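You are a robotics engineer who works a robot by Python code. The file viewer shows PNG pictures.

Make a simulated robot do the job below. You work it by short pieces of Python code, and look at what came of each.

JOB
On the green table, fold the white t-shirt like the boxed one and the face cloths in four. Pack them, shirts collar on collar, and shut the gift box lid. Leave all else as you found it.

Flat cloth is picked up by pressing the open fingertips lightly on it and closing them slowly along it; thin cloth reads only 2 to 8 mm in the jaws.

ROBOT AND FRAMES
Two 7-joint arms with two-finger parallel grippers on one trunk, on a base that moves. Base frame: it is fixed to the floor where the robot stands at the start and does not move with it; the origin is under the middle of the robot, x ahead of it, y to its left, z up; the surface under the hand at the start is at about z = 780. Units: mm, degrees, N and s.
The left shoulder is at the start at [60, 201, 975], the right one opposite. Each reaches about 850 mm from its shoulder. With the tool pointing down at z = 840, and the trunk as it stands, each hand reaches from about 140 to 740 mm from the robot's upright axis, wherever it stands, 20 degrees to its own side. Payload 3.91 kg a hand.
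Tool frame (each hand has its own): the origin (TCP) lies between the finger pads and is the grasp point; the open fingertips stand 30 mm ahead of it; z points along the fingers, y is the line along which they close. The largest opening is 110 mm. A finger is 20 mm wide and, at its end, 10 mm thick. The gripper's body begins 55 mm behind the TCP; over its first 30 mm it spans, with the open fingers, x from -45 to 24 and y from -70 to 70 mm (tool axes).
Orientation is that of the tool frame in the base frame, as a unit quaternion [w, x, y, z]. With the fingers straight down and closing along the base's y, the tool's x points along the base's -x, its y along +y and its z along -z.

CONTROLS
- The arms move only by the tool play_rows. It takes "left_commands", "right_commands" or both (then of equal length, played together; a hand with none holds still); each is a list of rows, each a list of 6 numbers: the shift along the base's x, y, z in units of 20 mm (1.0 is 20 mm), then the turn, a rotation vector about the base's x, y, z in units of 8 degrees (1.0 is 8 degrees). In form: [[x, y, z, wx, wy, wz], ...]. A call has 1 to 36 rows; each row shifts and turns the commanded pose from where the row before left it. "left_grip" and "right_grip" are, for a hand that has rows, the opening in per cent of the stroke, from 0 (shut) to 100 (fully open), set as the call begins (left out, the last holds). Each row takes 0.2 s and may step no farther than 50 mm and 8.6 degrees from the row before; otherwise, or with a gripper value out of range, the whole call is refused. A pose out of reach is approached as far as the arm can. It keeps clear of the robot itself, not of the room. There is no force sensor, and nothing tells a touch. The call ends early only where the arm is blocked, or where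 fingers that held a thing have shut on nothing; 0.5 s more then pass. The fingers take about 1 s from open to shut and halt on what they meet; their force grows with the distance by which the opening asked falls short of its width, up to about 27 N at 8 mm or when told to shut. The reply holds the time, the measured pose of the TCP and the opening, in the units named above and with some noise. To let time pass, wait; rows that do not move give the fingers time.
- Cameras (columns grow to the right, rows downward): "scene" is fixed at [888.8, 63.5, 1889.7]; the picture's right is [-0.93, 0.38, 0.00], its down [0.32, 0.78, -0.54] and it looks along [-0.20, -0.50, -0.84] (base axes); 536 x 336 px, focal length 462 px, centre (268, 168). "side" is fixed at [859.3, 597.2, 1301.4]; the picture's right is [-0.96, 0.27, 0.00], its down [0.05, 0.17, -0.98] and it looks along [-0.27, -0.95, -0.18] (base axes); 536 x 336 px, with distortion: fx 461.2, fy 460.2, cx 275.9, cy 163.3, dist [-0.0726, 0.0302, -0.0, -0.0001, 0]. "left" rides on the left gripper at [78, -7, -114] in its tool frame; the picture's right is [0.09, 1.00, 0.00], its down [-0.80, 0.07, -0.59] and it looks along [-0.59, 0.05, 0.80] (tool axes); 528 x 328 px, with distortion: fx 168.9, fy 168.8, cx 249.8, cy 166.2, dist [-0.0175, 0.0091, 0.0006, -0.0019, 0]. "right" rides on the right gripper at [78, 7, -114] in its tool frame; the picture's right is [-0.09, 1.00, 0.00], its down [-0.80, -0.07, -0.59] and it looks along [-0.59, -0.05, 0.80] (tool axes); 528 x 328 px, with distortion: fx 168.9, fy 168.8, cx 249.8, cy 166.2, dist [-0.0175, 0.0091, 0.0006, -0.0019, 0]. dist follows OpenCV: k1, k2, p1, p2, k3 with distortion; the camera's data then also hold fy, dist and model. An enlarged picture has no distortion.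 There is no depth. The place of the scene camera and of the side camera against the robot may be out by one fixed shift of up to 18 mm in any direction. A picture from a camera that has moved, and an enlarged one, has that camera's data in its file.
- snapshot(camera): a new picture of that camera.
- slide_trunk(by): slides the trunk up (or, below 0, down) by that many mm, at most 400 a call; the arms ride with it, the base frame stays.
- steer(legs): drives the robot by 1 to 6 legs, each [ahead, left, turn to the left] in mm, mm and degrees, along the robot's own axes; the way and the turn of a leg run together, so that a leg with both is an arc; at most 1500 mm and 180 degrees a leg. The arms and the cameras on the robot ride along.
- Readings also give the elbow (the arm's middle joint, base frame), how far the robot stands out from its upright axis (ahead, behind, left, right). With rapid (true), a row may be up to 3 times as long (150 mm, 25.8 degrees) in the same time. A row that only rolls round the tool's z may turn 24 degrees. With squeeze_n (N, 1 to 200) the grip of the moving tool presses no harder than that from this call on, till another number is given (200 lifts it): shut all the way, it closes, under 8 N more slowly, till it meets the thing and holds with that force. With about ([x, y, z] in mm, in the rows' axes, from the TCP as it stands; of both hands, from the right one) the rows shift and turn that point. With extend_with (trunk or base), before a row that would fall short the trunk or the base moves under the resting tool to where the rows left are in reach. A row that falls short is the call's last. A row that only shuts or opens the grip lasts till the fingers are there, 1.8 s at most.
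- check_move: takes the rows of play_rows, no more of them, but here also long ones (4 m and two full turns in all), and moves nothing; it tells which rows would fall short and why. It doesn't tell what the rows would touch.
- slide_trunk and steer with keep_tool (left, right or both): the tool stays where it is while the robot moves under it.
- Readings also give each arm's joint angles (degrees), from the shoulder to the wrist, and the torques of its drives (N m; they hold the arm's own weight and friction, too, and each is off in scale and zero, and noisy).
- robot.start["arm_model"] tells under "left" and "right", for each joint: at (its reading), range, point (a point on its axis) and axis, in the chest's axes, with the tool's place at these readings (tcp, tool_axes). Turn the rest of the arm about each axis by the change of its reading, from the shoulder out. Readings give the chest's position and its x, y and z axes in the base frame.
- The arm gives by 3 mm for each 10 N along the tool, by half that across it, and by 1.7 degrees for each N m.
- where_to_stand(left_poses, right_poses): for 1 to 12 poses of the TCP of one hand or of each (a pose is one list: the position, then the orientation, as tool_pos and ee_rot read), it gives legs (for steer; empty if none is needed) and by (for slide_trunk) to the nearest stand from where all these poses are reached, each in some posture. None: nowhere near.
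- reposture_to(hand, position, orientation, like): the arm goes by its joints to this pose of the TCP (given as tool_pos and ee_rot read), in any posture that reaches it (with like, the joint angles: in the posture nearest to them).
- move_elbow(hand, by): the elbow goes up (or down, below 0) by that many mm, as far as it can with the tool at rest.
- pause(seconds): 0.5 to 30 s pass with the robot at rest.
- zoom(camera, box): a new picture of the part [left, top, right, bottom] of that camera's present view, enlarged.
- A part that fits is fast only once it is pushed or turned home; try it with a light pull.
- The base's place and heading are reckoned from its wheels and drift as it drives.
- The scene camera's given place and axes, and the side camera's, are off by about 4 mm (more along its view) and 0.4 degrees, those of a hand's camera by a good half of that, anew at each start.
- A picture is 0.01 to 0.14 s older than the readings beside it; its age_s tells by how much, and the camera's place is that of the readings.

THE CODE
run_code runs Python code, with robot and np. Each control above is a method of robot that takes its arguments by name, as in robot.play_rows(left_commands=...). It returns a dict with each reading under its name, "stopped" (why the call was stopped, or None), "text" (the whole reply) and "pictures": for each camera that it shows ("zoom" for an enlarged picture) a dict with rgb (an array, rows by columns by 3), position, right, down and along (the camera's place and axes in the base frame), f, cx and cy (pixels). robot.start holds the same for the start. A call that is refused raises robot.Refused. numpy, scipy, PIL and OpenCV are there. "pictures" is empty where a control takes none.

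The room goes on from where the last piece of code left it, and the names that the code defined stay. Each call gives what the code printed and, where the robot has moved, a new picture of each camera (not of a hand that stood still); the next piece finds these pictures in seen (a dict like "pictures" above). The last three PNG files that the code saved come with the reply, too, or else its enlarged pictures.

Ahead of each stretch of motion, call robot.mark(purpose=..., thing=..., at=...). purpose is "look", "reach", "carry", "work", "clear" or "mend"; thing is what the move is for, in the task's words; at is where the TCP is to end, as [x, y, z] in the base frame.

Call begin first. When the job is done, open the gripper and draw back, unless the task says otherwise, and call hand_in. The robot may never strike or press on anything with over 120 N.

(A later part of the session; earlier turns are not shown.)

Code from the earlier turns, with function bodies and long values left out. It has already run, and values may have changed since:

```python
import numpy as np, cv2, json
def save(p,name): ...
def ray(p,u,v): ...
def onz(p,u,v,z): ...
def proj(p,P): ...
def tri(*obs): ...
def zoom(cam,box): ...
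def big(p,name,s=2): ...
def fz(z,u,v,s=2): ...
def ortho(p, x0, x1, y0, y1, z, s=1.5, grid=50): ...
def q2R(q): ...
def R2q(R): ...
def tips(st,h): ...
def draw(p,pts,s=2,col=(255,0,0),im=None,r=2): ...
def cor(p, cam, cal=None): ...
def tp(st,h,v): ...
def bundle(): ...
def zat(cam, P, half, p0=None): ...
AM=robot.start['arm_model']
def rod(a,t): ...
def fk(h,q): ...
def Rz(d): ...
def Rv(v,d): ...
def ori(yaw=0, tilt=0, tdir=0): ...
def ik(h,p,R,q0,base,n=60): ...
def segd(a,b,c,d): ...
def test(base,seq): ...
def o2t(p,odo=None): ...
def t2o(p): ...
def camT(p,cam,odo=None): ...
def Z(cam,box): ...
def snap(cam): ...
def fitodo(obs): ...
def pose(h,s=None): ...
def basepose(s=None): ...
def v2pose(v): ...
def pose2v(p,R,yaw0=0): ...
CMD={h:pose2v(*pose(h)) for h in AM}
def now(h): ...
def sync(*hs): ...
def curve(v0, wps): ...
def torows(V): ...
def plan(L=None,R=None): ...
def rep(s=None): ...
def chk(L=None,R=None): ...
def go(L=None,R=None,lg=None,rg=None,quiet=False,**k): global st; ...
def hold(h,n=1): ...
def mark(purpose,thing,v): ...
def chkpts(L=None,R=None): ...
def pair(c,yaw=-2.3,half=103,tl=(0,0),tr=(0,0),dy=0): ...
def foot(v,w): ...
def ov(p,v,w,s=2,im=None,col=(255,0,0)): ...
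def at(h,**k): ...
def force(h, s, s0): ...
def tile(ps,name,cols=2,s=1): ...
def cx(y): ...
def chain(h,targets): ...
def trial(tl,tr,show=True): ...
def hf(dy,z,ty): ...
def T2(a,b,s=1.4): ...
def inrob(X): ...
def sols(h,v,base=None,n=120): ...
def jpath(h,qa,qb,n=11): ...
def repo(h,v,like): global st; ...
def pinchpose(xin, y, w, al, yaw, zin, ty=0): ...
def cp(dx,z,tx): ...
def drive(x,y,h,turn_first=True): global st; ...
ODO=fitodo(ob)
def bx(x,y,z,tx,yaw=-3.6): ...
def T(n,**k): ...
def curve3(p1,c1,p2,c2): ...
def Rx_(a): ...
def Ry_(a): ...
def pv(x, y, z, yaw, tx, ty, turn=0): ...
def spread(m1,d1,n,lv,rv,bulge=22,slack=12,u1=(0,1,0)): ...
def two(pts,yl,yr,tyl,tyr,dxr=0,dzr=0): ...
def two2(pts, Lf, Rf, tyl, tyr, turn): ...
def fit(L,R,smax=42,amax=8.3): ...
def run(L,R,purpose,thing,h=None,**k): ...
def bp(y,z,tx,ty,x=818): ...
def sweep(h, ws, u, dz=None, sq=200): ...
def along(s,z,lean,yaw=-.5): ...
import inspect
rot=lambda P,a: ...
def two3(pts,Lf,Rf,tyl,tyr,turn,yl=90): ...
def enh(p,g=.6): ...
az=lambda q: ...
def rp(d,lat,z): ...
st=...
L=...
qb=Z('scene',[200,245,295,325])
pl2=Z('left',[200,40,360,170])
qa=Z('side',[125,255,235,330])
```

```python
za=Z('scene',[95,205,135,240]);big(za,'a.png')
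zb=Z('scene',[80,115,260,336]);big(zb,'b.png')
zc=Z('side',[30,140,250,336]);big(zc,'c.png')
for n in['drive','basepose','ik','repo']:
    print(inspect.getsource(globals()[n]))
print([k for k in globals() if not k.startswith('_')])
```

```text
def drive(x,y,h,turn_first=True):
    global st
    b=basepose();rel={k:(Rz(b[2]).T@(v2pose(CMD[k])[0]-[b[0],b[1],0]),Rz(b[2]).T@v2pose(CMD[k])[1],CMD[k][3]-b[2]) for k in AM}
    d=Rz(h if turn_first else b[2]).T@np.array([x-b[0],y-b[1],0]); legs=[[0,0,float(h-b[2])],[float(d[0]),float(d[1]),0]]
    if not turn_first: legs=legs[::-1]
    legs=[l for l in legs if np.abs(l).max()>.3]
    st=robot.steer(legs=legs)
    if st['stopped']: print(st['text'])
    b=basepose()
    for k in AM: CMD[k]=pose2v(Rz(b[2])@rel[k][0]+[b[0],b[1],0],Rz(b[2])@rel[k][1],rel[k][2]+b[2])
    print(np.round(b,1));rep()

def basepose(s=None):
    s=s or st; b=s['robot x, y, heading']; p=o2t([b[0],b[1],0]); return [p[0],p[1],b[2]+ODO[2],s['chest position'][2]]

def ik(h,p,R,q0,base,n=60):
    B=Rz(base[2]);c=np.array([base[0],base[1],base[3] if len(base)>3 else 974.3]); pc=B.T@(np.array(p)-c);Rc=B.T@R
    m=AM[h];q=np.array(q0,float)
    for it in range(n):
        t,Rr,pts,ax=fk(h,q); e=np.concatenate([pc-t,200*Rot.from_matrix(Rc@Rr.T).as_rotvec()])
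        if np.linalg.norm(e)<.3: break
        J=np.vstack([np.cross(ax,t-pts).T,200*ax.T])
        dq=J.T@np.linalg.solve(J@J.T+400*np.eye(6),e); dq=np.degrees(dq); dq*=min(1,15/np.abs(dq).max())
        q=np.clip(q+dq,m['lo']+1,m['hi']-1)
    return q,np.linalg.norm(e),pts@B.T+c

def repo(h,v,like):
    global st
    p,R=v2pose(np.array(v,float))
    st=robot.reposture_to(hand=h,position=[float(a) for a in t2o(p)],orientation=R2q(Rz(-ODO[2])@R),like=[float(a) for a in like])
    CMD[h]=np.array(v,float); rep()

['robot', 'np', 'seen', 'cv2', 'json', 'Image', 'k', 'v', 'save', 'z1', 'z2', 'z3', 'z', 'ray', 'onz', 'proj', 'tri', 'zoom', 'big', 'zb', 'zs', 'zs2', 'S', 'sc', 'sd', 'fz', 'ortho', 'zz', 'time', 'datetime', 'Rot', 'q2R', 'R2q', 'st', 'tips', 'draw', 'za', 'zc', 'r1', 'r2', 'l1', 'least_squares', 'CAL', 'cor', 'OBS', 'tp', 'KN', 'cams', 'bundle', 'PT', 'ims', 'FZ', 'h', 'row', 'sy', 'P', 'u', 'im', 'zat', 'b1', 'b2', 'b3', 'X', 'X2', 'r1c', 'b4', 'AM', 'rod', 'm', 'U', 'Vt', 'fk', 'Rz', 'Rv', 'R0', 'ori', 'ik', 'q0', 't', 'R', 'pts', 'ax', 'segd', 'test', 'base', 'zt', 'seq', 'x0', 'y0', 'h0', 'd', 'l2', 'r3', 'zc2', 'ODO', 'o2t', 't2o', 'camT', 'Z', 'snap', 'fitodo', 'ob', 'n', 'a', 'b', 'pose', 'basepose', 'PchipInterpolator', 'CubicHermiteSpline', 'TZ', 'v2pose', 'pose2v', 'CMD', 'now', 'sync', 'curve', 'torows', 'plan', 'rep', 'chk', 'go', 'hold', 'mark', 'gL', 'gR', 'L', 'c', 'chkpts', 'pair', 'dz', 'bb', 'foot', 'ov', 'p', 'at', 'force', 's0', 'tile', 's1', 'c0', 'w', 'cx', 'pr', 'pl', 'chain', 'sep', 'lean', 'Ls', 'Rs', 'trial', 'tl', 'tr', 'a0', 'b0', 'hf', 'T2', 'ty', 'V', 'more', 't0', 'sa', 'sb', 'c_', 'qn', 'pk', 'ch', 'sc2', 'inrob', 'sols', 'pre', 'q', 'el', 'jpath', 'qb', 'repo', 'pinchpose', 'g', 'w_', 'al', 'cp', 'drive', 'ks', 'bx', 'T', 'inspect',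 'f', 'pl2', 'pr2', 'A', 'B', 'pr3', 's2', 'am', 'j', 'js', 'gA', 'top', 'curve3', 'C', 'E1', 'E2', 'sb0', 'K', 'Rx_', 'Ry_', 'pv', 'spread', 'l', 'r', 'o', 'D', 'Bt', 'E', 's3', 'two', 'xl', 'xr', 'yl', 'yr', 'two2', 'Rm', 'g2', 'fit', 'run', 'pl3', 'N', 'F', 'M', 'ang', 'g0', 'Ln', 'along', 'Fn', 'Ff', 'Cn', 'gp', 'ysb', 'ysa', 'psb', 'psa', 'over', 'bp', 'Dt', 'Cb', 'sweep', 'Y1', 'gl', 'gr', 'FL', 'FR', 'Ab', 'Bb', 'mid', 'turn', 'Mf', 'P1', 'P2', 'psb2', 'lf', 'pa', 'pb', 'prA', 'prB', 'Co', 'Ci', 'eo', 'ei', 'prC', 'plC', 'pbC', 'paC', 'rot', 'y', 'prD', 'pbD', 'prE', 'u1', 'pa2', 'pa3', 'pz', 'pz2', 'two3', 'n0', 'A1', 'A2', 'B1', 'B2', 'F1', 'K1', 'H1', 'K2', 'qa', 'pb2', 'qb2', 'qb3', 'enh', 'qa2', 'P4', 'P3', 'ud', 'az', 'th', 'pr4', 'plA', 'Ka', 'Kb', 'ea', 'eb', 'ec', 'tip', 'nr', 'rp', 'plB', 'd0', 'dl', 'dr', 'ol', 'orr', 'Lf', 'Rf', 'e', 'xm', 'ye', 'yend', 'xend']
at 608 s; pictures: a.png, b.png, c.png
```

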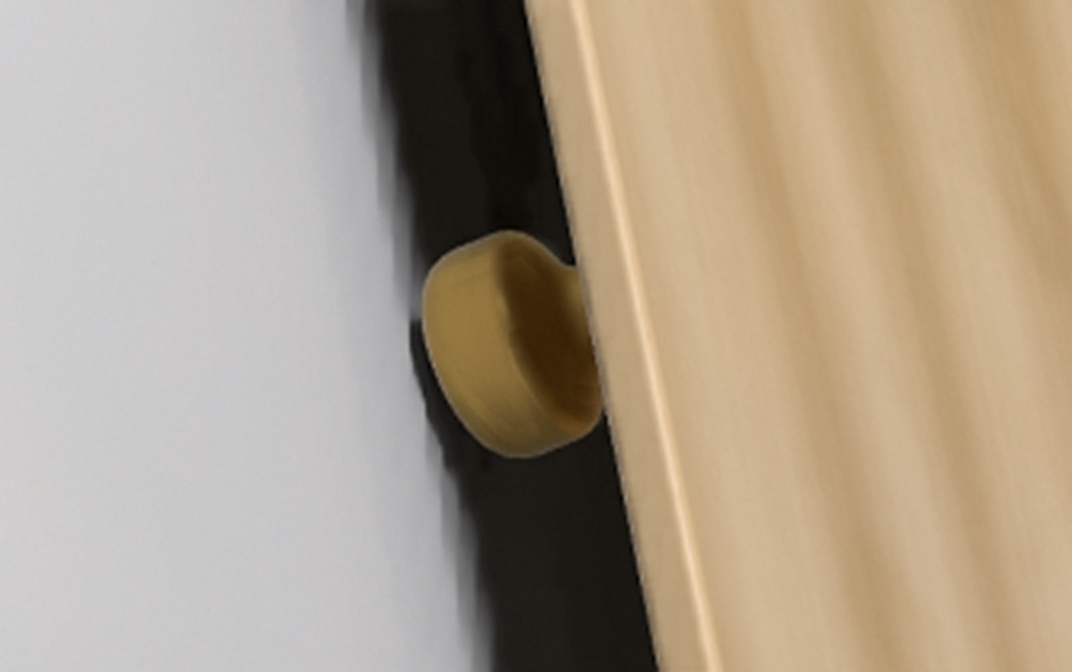

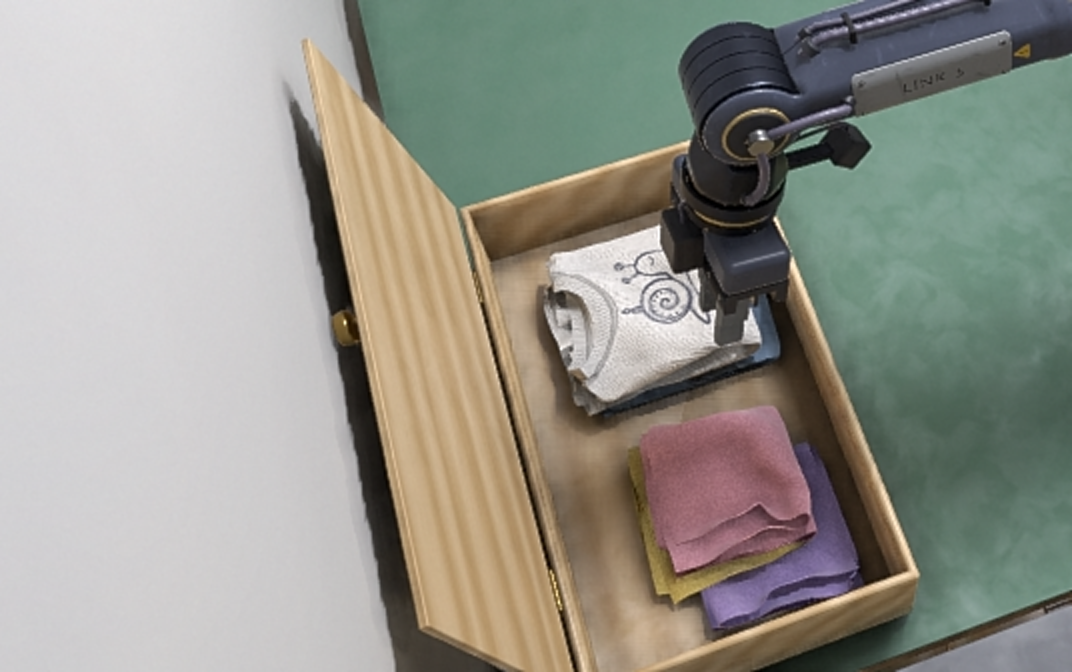

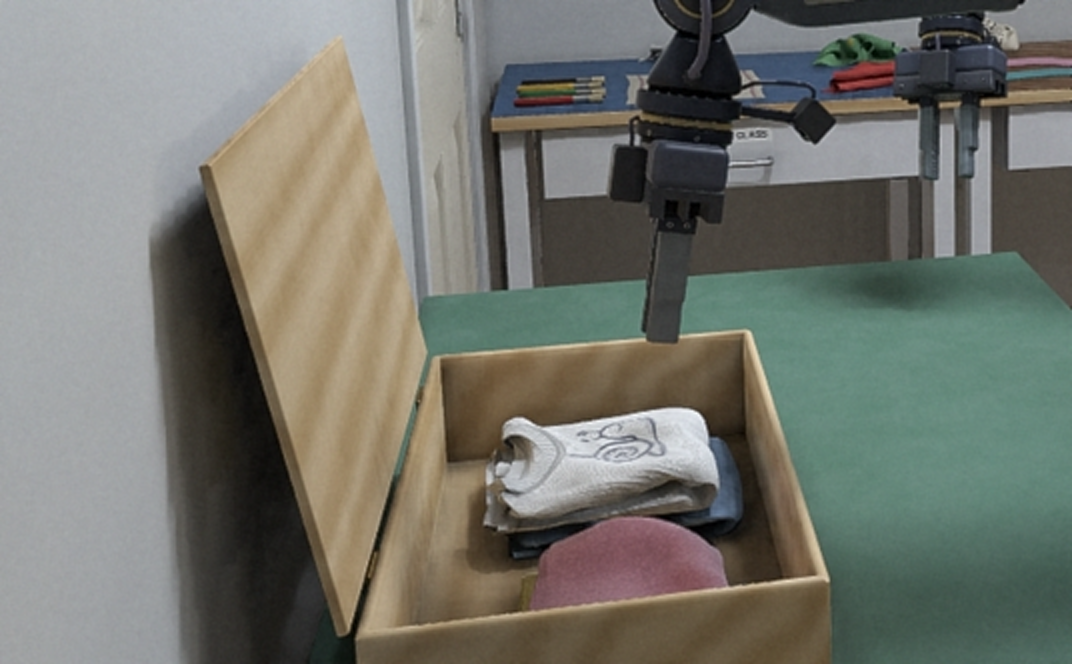

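```python
h1=Z('side',[60,290,115,335]);h2=Z('side',[90,225,135,265]);s1_=Z('scene',[170,290,210,330]);s2_=Z('scene',[140,170,180,215])
tile([h1,h2,s1_,s2_],'a.png',cols=2,s=1)
e1=Z('side',[40,175,70,205]);e2=Z('side',[78,142,108,172]);e3=Z('scene',[125,305,155,335]);e4=Z('scene',[88,118,118,148])
tile([e1,e2,e3,e4],'b.png',cols=2,s=1)
tile([robot.start['pictures']['left'],robot.start['pictures']['right'],robot.start['pictures']['side'],robot.start['pictures']['scene']],'c.png',cols=2,s=1)
print(h1['rgb'].shape)
```

```text
(332, 536, 3)
at 608 s; pictures: a.png, b.png, c.png
```

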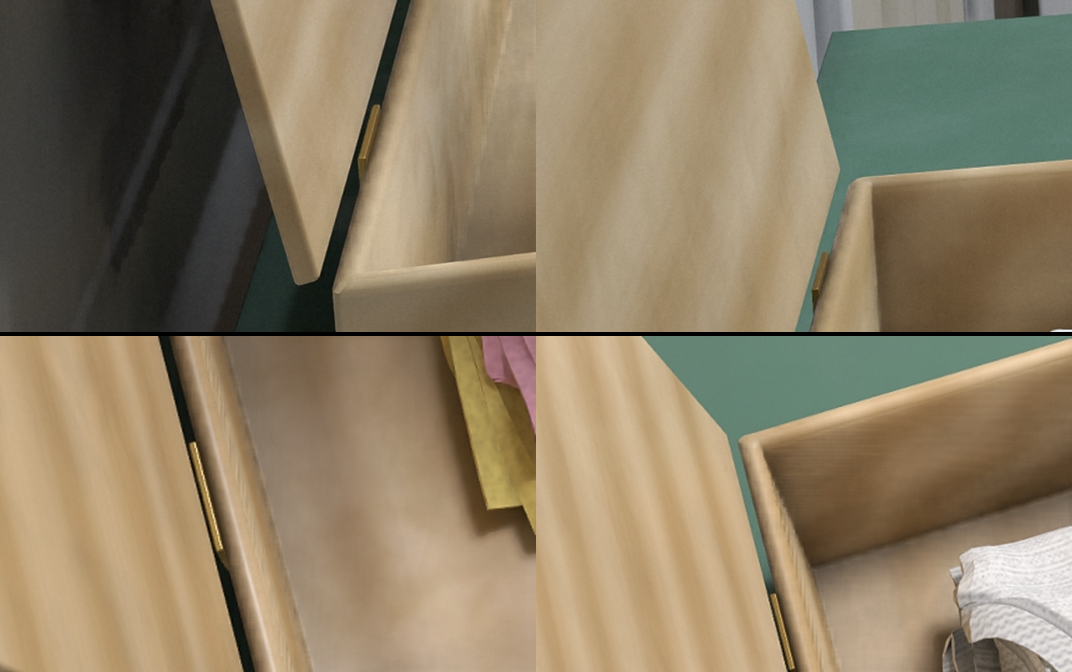

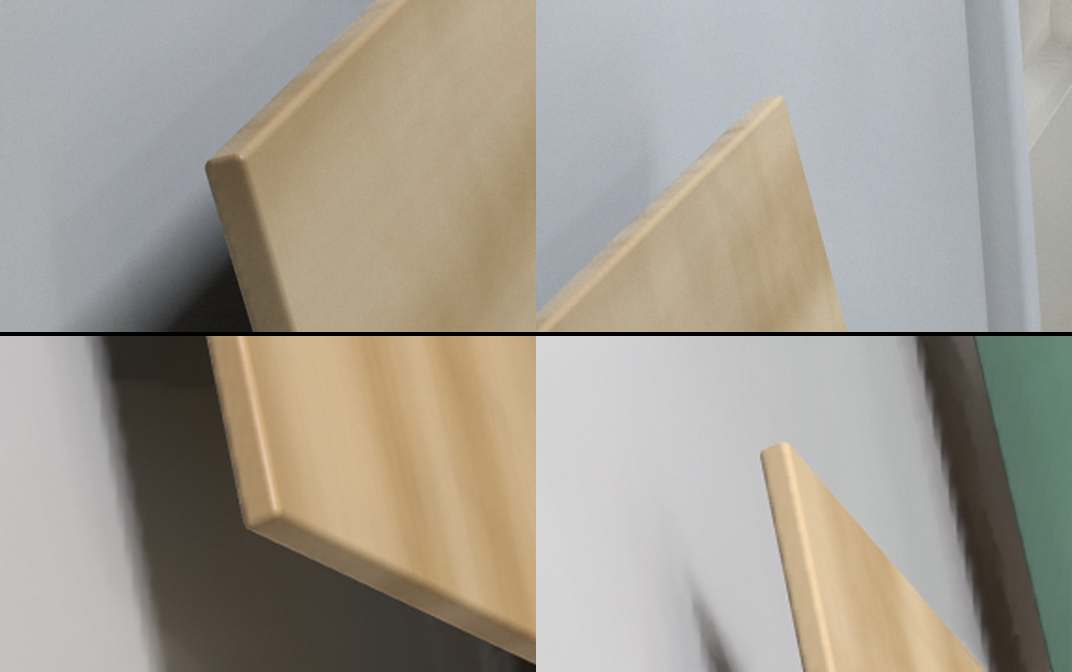

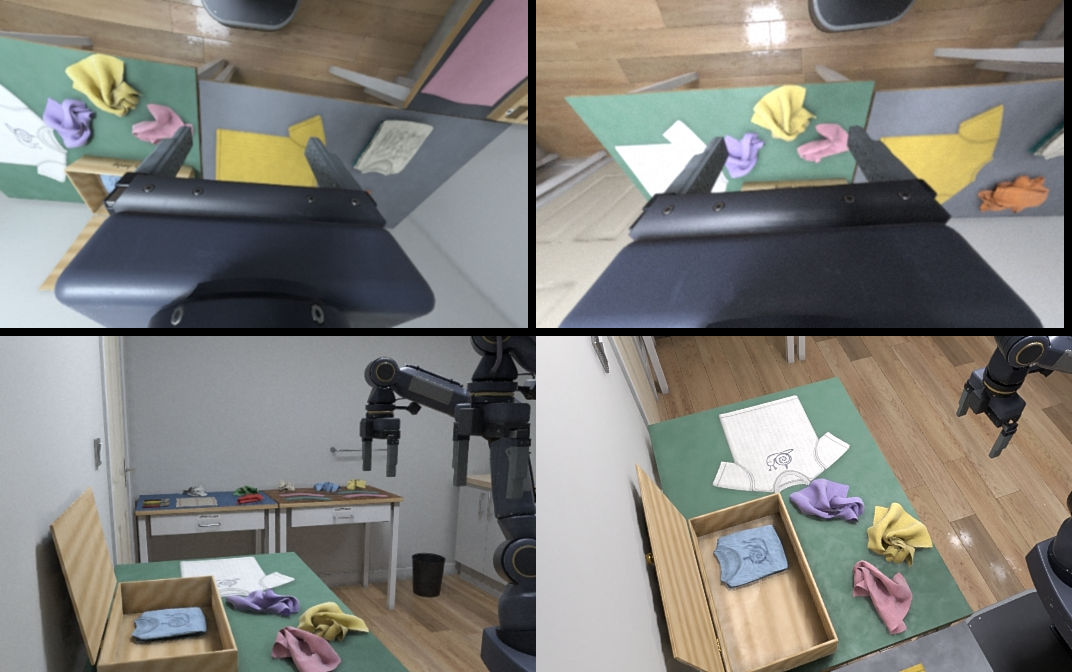

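```python
def T1(n,**k): return T(n,**{p:(2*u+.5,2*v+.5) for p,(u,v) in k.items()})
Li=T1('lid free left inner',e1=(246,154),e3=(279,512-336));Lo=T1('lid free left outer',e1=(205,163),e3=(246,527-336))
Ri=T1('lid free right inner',e2=(781-536,96),e4=(789-536,442-336))
Hr=T1('lid hinge-side right inner',h2=(839-536,168),s2_=(727-536,434-336))
Br=T1('box far right top',h2=(851-536,182),s2_=(739-536,440-336))
Ha=T1('hinge L near end',h1=(363,158),s1_=(220,549-336));Hb=T1('hinge L far end',h1=(377,105),s1_=(193,443-336))
Hc=T1('hinge R near end',h2=(816-536,292),s2_=(791-536,668-336));Hd=T1('hinge R far end',h2=(826-536,252),s2_=(774-536,594-336))
ax_=Li-Ri;ax_[2]=0;ax_/=np.linalg.norm(ax_);print('axis',ax_,np.degrees(np.arctan2(ax_[0],ax_[1])))
dl_=Ri-Hr;print('lid',dl_.round(1),np.linalg.norm(dl_),np.degrees(np.arctan2(dl_@[ax_[1],-ax_[0],0],dl_[2])))
M_=(Li+Ri)/2;print('mid free edge inner',M_.round(1))
def onplane(p,u,v,P0,nv): o,d=ray(*fz(p,u,v));return o+d*((P0-o)@nv)/(d@nv)
for n,q in[('knob head centre',(512,345)),('head outer face',(468,358)),('head under face',(556,330)),('lid edge outer',(590,330)),('lid edge inner',(640,320))]:
    print(n,onplane(za,*q,M_,ax_).round(1))
print(np.linalg.norm(np.array(za['position'])-M_)/za['f']/2,'mm per px')
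```

```text
lid free left inner [1027.0, -188.0, 1127.0] [0.1, 0.1]
lid free left outer [1032.0, -188.0, 1126.0] [0.2, 0.2]
lid free right inner [1010.0, -608.0, 1126.0] [0.3, 0.3]
lid hinge-side right inner [965.0, -606.0, 874.0] [0.1, 0.1]
box far right top [961.0, -605.0, 869.0] [0.1, 0.1]
hinge L near end [977.0, -251.0, 871.0] [0.0, 0.0]
hinge L far end [976.0, -280.0, 871.0] [0.1, 0.1]
hinge R near end [967.0, -513.0, 869.0] [0.3, 0.3]
hinge R far end [965.0, -541.0, 870.0] [0.0, 0.0]
axis [0.040439   0.99918201 0.        ] 2.3176158054724403
lid [ 45.4  -1.8 252.8] 256.88102581995827 10.197082280975904
mid free edge inner [1018.5 -398.  1126.9]
knob head centre [1037.3 -398.7 1093.8]
head outer face [1041.6 -398.9 1093.9]
head under face [1032.8 -398.5 1094.1]
lid edge outer [1030.  -398.4 1092.2]
lid edge inner [1025.3 -398.2 1091.2]
0.1019192262777895 mm per px
at 608 s; pictures: none, as the robot has not moved
```

```python
def posel(v):
    p,R=v2pose(np.array(v,float));return [float(a) for a in t2o(p)]+list(R2q(Rz(-ODO[2])@R))
ps=[posel(pv(1040,-398,1150,0,4,0,-2.3)),posel(pv(1042,-398,1086,0,4,0,-2.3)),posel(pv(740,-389,890,0,4,0,-2.3))]
try:
    w=robot.where_to_stand(left_poses=ps);print(w['text'] if isinstance(w,dict) else w)
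except Exception as e: print(e)
print(basepose(),st['stands out'],st['trunk travel left (down, up)'])
zd=Z('scene',[340,40,536,280]);big(zd,'a.png')
ze=Z('side',[320,150,536,336]);big(ze,'b.png')
big(snap('right'),'c.png')
```

```text
legs: [[225.0, 0.0, 0.0], [0.0, 0.0, -30.0]]
by: 100.0
[np.float64(144.80959434328759), np.float64(-516.6761678175723), np.float64(-0.09885048732706281), 973.8] [680.0, 290.0, 300.0, 490.0] [-419.0, 171.0]
at 608 s; pictures: scene, side, a.png, b.png, c.png
```

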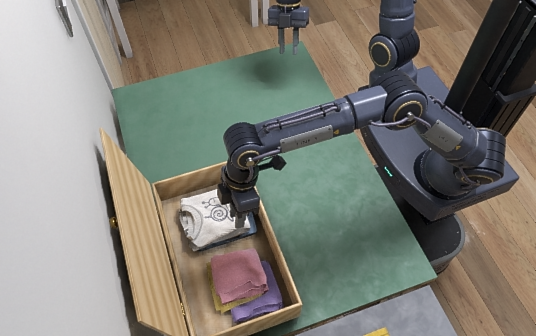

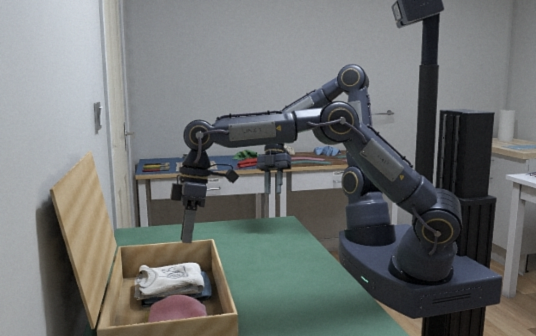

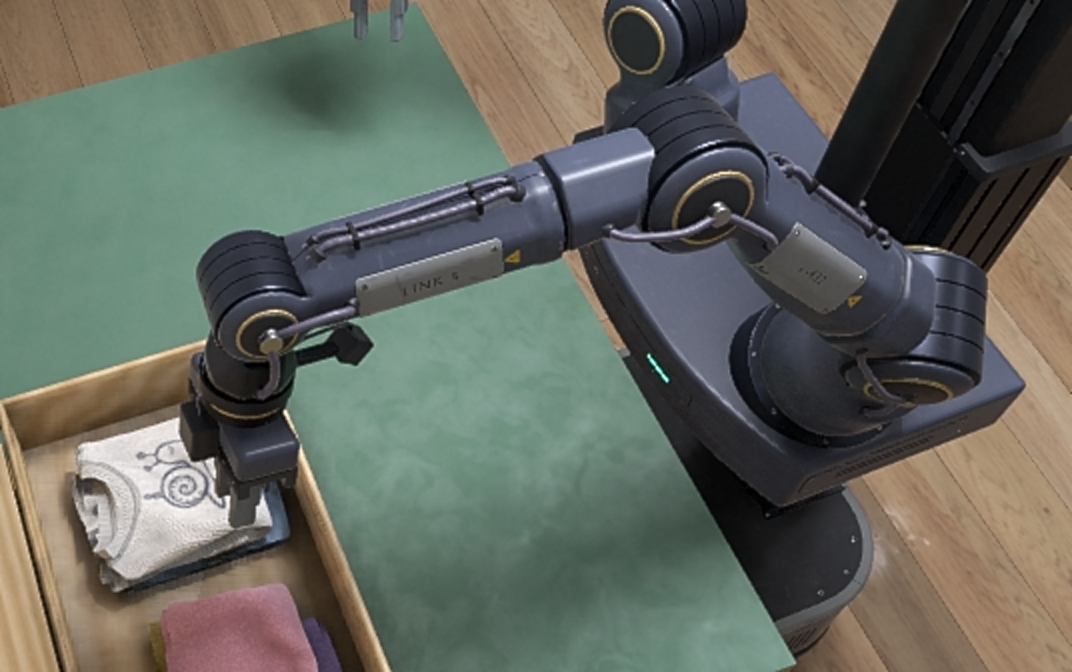

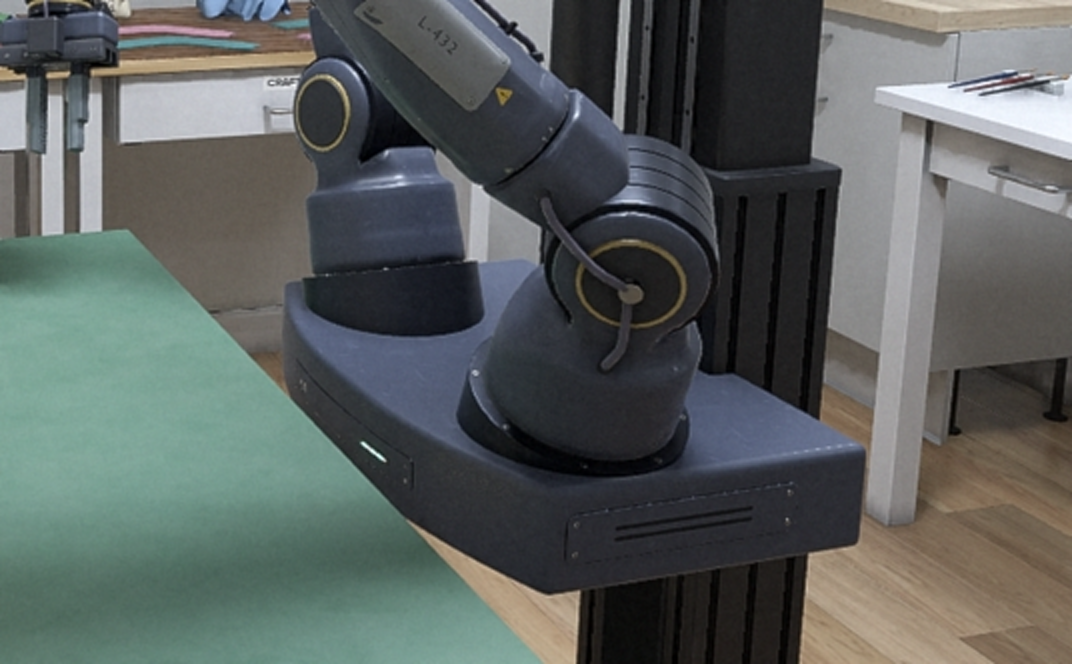

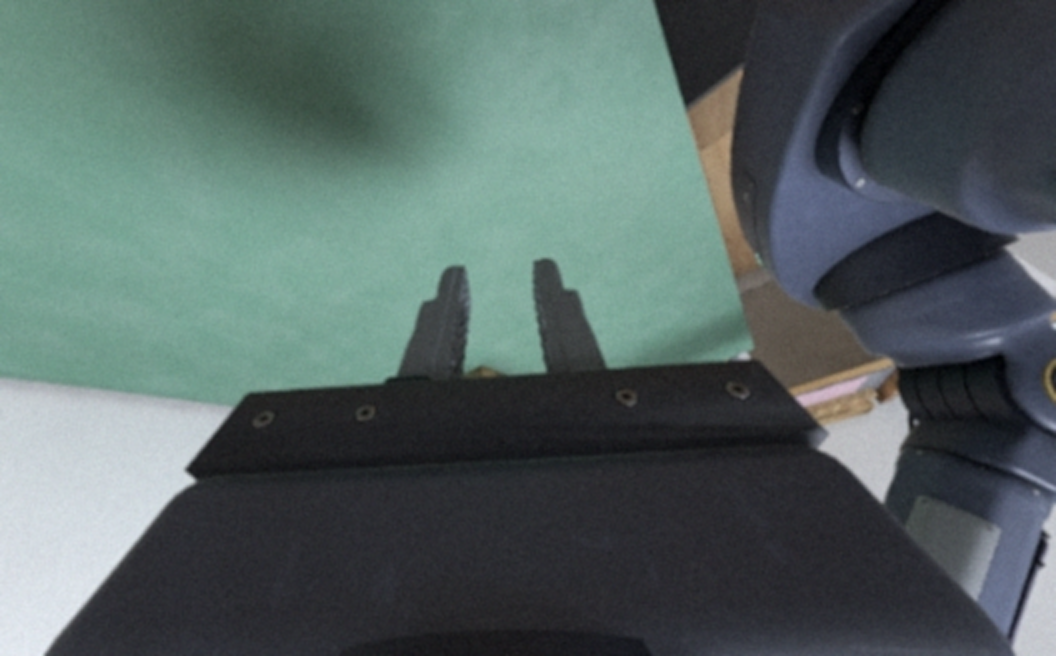

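```python
ey=np.array([0,1.,0])
for y in(-430,-517,-600): print(y,'column front',onplane(ze,577,640,np.array([0,y,0]),ey).round(),'back',onplane(ze,805,600,np.array([0,y,0]),ey).round())
T('plate top front-left',ze=(550,483),zd=(800,475));T('plate low front-left',ze=(548,593),zd=(783,507));T('plate top back-left',ze=(865,449),zd=(1025,381));T('led',ze=(373,451),zd=(658,368))
# table far edge and wall
sc=snap('scene')
for q in[(112,89),(121,150),(128,185)]: print('table far edge',onz(sc,*q,780).round())
print('table front edge',[onz(*fz(zd,*q),780).round() for q in[(415,3),(600,320),(795,665)]])
print('base top',[onz(*fz(zd,*q),z).round() for z in(250,300) for q in[(872,560),(820,625)]])
zw=Z('scene',[40,40,150,150]);big(zw,'a.png')
zv=Z('side',[70,20,170,260]);big(zv,'b.png')
```

```text
-430 column front [ 150. -430.  591.] back [ -72. -430.  591.]
-517 column front [  88. -517.  531.] back [-153. -517.  531.]
-600 column front [  29. -600.  473.] back [-229. -600.  474.]
plate top front-left [285.0, -282.0, 814.0] [1.6, 1.6]
plate low front-left [275.0, -286.0, 730.0] [1.4, 1.4]
plate top back-left [14.0, -292.0, 800.0] [0.3, 0.3]
led [324.0, -459.0, 764.0] [0.0, 0.0]
table far edge [  995. -1058.   780.]
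table far edge [1020. -810.  780.]
table far edge [1027. -685.  780.]
table front edge [array([  341., -1032.,   780.]), array([ 358., -526.,  780.]), array([ 377., -134.,  780.])]
base top [array([ -56., -319.,  250.]), array([  62., -266.,  250.]), array([ -27., -307.,  300.]), array([  88., -256.,  300.])]
at 608 s; pictures: a.png, b.png
```

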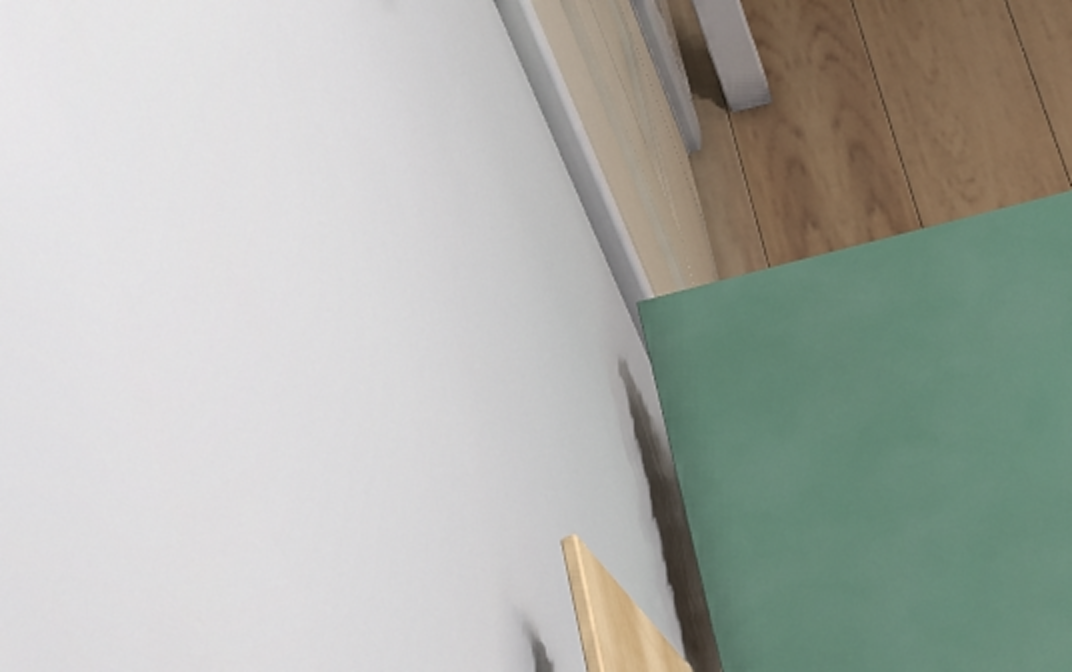

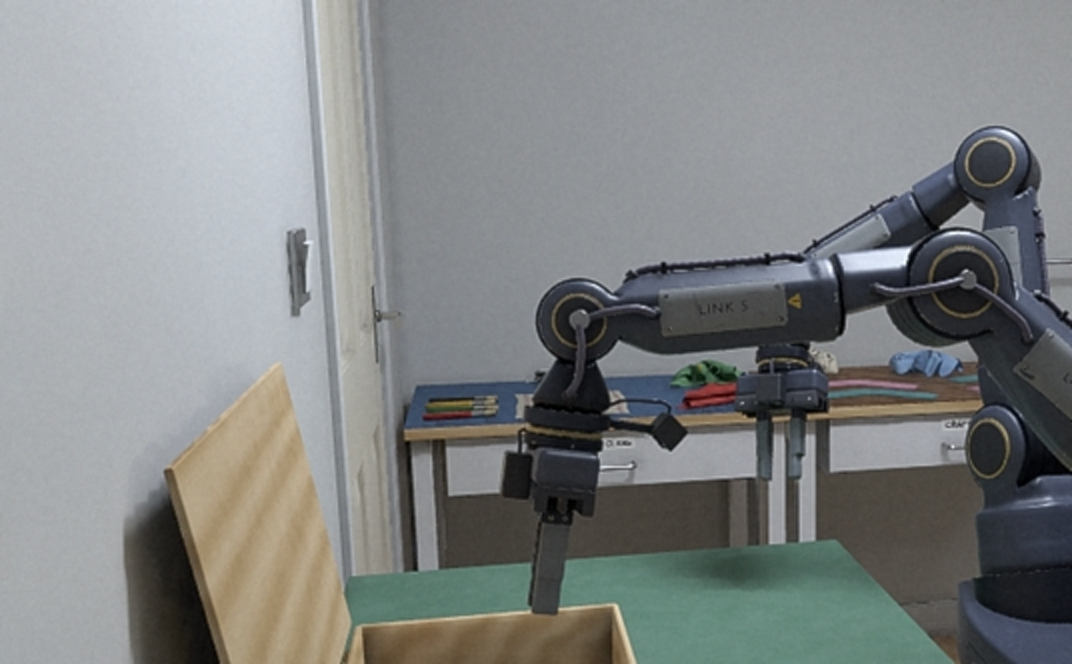

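```python
w1=Z('scene',[48,0,88,45]);w2=Z('side',[85,95,115,140])
tile([w1,w2],'a.png',cols=2,s=1)
print('door frame foot',onz(*fz(zw,697,152),0).round(),onz(*fz(zw,686,152),0).round())
big(w1,'b.png');big(w2,'c.png')
```

```text
door frame foot [  971. -2014.     0.] [  981. -2018.     0.]
at 608 s; pictures: a.png, b.png, c.png
```

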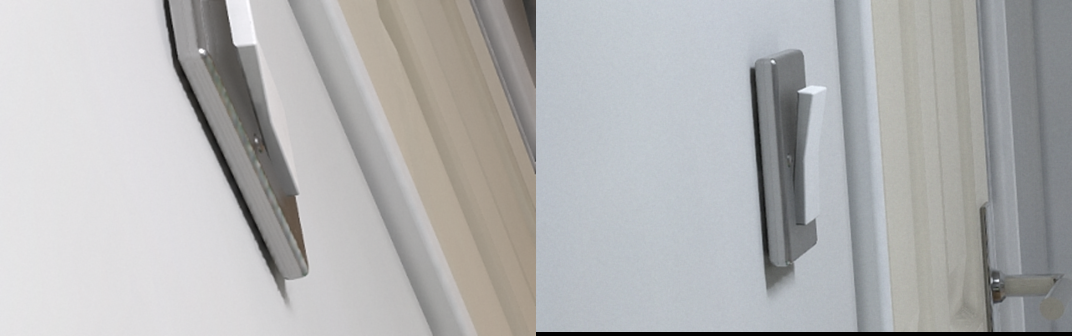

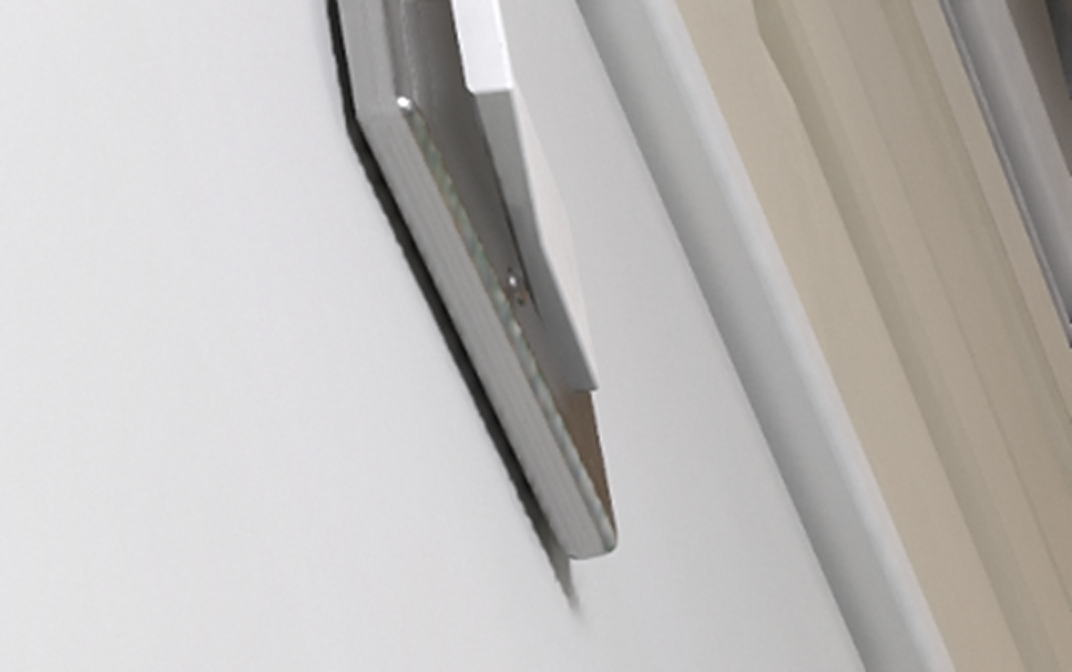

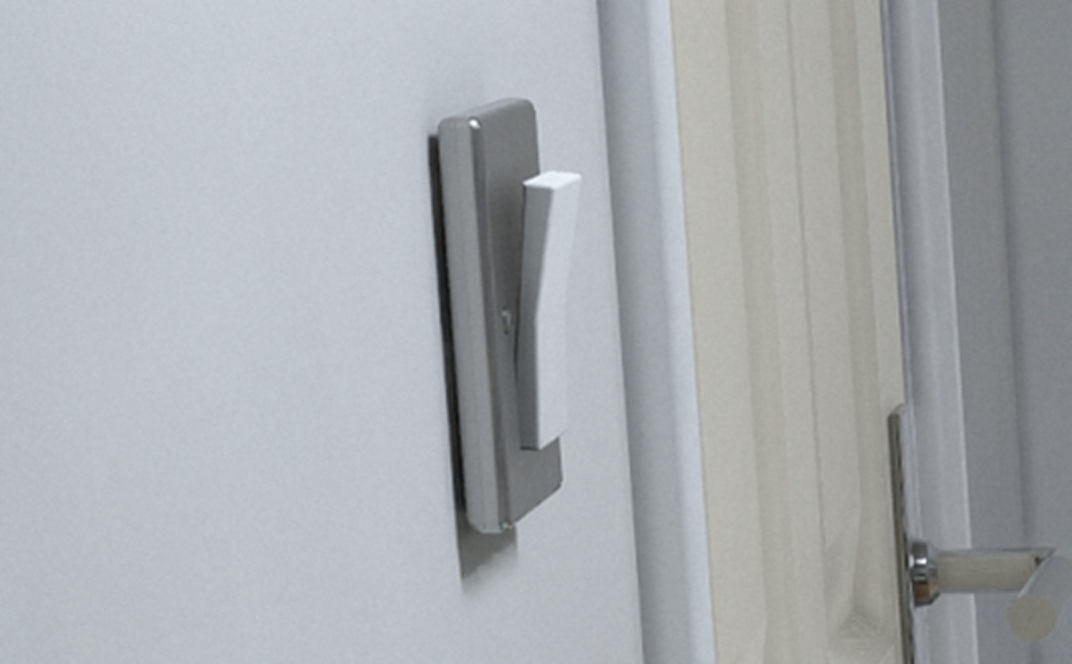

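```python
a=T('plate top near at wall',w1=(357,118),w2=(439,124));b=T('plate bottom near at wall',w1=(570,556),w2=(470,528));T('rocker top near',w1=(512,91),w2=(553,189))
for P in(a,b): print('wall at y=-398:',(P[0]+(-398-P[1])*np.tan(np.radians(2.32))).round(1))
print('table far edge at -398:',995+660*np.tan(np.radians(2.32)))
```

```text
plate top near at wall [1024.0, -882.0, 1231.0] [0.3, 0.3]
plate bottom near at wall [1024.0, -883.0, 1147.0] [0.1, 0.1]
rocker top near [1004.0, -901.0, 1216.0] [0.1, 0.1]
wall at y=-398: 1043.7
wall at y=-398: 1043.2
table far edge at -398: 1021.739096669321
at 608 s; pictures: none, as the robot has not moved
```

```python
s1=Z('scene',[80,115,260,336]); d1=Z('side',[30,140,250,336]); l1=snap('left'); r1=snap('right')
s0=snap('scene'); d0=snap('side')
tile([s0,d0,l1,r1],'a.png',cols=2,s=1.5)
big(s1,'b.png',2); big(d1,'c.png',2)
rep()
for h in AM: print(h,AM[h]['lo'],AM[h]['hi'])
print({k:v for k,v in st.items() if k not in('pictures','text')})
```

```text
l tip [800.1, -384.6, 949.9, 0.7, 10.0, 8.0] off [0.1, 0.4, -0.1] w 21.8 q [-31, 56, -40, 47, 4, 77, 7] tq [-6.73, -18.53, -1.51, -6.79]
r tip [469.0, -860.4, 919.6, 51.4, 7.7, 22.3] off [-1.0, -0.4, -0.4] w 28.2 q [71, -2, 35, 112, 8, 65, -92] tq [-2.13, -9.18, 1.81, -5.08]
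t 607.9 chest z 973.8 stopped None
left [-129.  -84. -147.    2. -164. -115. -172.] [129. 118. 147. 152. 164. 115. 172.]
right [-129.  -84. -147.    2. -164. -115. -172.] [129. 118. 147. 152. 164. 115. 172.]
{'stopped': None, 'time': 607.9, 'left_tool_pos': [800.9, -402.0, 979.2], 'left_ee_rot': [0.088, 0.0, 0.994, 0.069], 'left_width': 21.8, 'left_joint angles': [-31.4, 56.4, -40.5, 47.1, 3.8, 77.0, 6.7], 'left_joint torques': [-6.73, -18.53, -1.51, -6.79, -0.14, -0.06, -0.05], 'left_elbow': [453.0, -400.0, 1200.0], 'right_tool_pos': [465.2, -880.9, 947.1], 'right_ee_rot': [0.145, -0.419, 0.884, 0.144], 'right_width': 28.2, 'right_joint angles': [71.0, -2.5, 35.4, 112.1, 8.5, 65.4, -91.9], 'right_joint torques': [-2.13, -9.18, 1.81, -5.08, 0.62, 0.17, 0.01], 'right_elbow': [201.0, -828.0, 1296.0], "left joints allow a turn about the tool's z of": [190.0, -180.0], 'trunk travel left (down, up)': [-419.0, 171.0], 'robot x, y, heading': [149.3, -521.9, -0.8], 'stands out': [680.0, 290.0, 300.0, 490.0], 'chest position': [152.3, -523.5, 973.8], 'chest axes': [[0.9999, -0.0168, -0.0018], [0.0168, 0.9999, 0.0008], [0.0018, -0.0008, 1.0]]}
at 608 s; pictures: a.png, b.png, c.png
```

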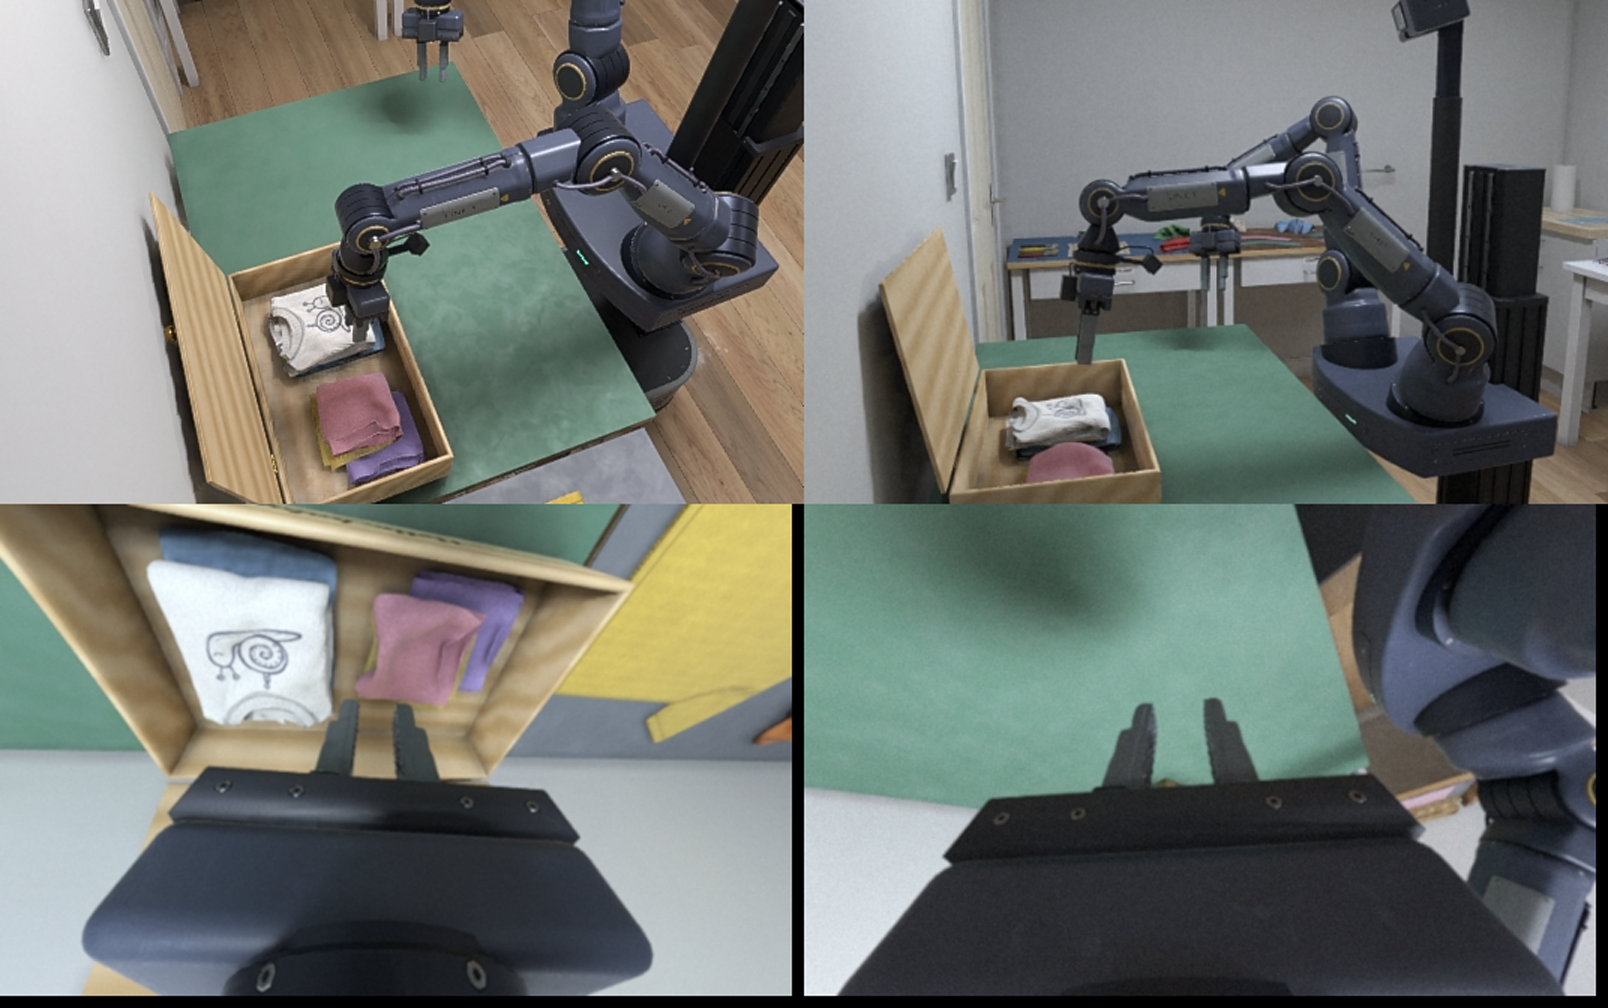

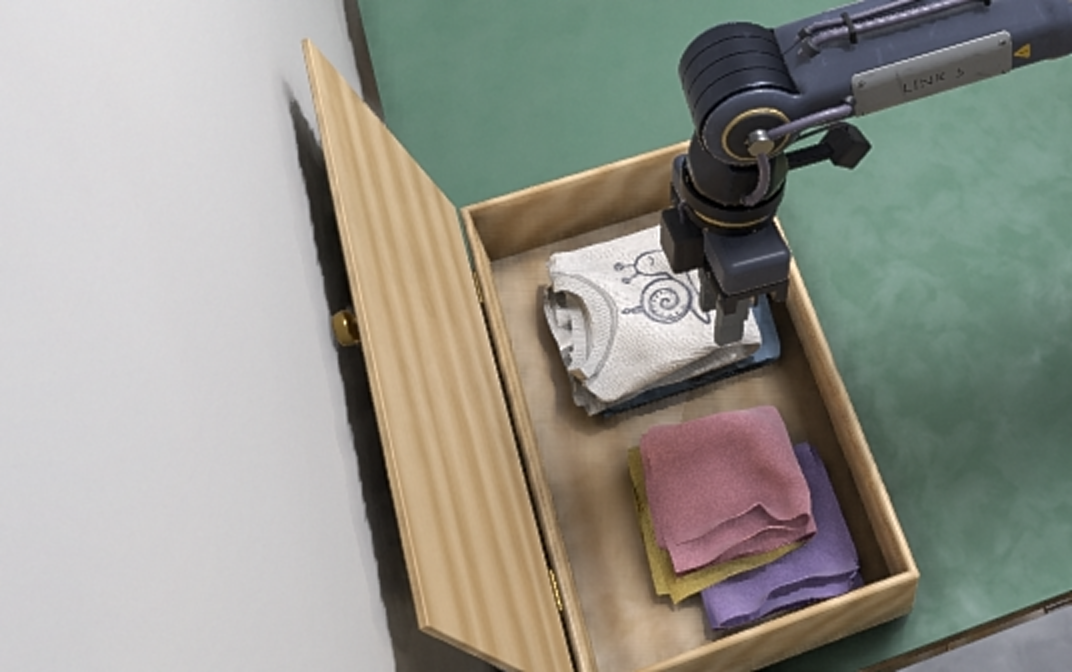

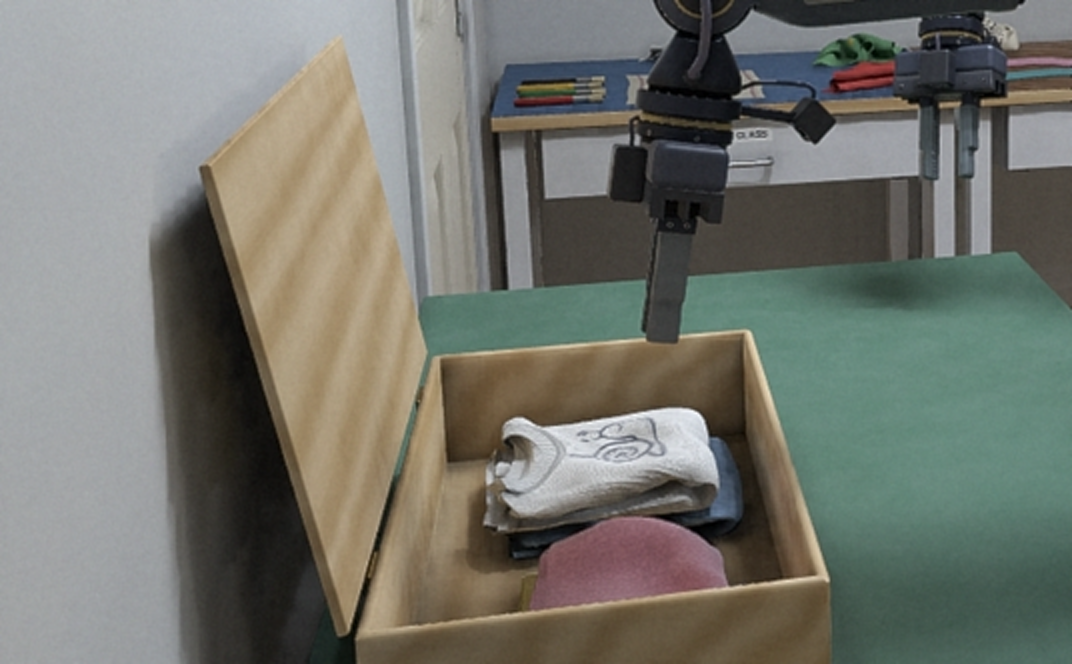

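```python
hh=np.array([np.sin(np.radians(2.3)),np.cos(np.radians(2.3)),0]); uu=np.array([hh[1],-hh[0],0]); zz=np.array([0,0,1.])
HG=np.array([971.2,-398,870.5]); HS=-208.2; A0=1.0   # hinge point, side edge along the hinge, inner face's offset
def dn(th):
    t=np.radians(th); return -np.cos(t)*uu+np.sin(t)*zz, np.sin(t)*uu+np.cos(t)*zz
def lidpt(th,r,s,n_=0):
    d,n=dn(th); return HG+(HS+s)*hh+r*d+(A0+n_)*n
def fork(th,r,s,be,kn=0,w=36,ga=0):
    # K = inner corner of the inner finger's tip, s past the side edge, kn off the lid's inner face
    d,n=dn(th); b=np.radians(be); g=np.radians(ga); f=np.cos(g)*hh-np.sin(g)*d
    z=np.cos(b)*f+np.sin(b)*n; yo=np.cos(b)*n-np.sin(b)*f; y=-yo; x=np.cross(y,z)
    R=np.column_stack([x,y,z]); tip=lidpt(th,r,s,kn)+w/2*yo
    return pose2v(tip-30*z,R,45)
TH0=100.2
P=[fork(TH0,172,-45,48,-8),fork(TH0,172,32,48,-6),fork(92,172,40,46),fork(80,172,35,38),fork(60,172,28,24),fork(40,172,24,8),fork(22,172,22,-10,-4),fork(10,172,16,-26,-8),fork(5,172,10,-30,-6)]
q=np.array(st['right_joint angles']); b=basepose()
for v in [CMD['right']*.5+P[0]*.5]+P:
    q,e,pts=ik('right',*v2pose(v),q,b); print(v.round().tolist(),q.round().astype(int).tolist(),round(e,1),'elbow',pts[3].round(),'wrist',pts[5].round())
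chkpts(R=[CMD['right']*.5+P[0]*.5]+P)
```

```text
[733.0, -763.0, 979.0, 42.0, 35.0, 38.0] [48, 28, 45, 88, 8, 42, -65] 0.0 elbow [ 310. -931. 1214.] wrist [ 607. -897. 1125.]
[996.0, -666.0, 1039.0, 33.0, 63.0, 53.0] [16, 70, 50, 29, 8, 37, -68] 0.1 elbow [ 507. -842. 1055.] wrist [ 818. -816. 1070.]
[1001.0, -589.0, 1039.0, 33.0, 63.0, 53.0] [10, 71, 48, 30, 7, 29, -65] 0.1 elbow [ 518. -806. 1059.] wrist [ 823. -739. 1069.]
[983.0, -580.0, 1042.0, 40.0, 66.0, 59.0] [16, 72, 59, 41, 9, 23, -82] 0.3 elbow [ 512. -837. 1041.] wrist [ 808. -736. 1048.]
[949.0, -582.0, 1043.0, 58.0, 62.0, 74.0] [23, 78, 73, 46, 8, 30, -101] 0.1 elbow [ 506. -866.  998.] wrist [ 799. -761. 1017.]
[893.0, -583.0, 1028.0, 94.0, 40.0, 93.0] [27, 83, 81, 44, 4, 51, -122] 0.1 elbow [ 501. -876.  958.] wrist [ 801. -794.  980.]
[844.0, -580.0, 995.0, 132.0, 12.0, 95.0] [25, 84, 81, 36, -3, 72, -139] 0.1 elbow [ 507. -865.  956.] wrist [ 814. -811.  970.]
[810.0, -575.0, 949.0, 159.0, -2.0, 81.0] [24, 82, 76, 35, -13, 82, -154] 0.1 elbow [ 509. -861.  974.] wrist [ 816. -807.  986.]
[796.0, -575.0, 909.0, 171.0, -3.0, 64.0] [24, 77, 70, 42, -23, 80, -161] 0.0 elbow [ 505. -868.  999.] wrist [ 806. -787. 1011.]
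[793.0, -580.0, 896.0, 175.0, -1.0, 60.0] [26, 76, 69, 47, -26, 76, -164] 0.1 elbow [ 498. -879. 1005.] wrist [ 796. -784. 1013.]
every row is in reach
at 608 s; pictures: scene, side
```

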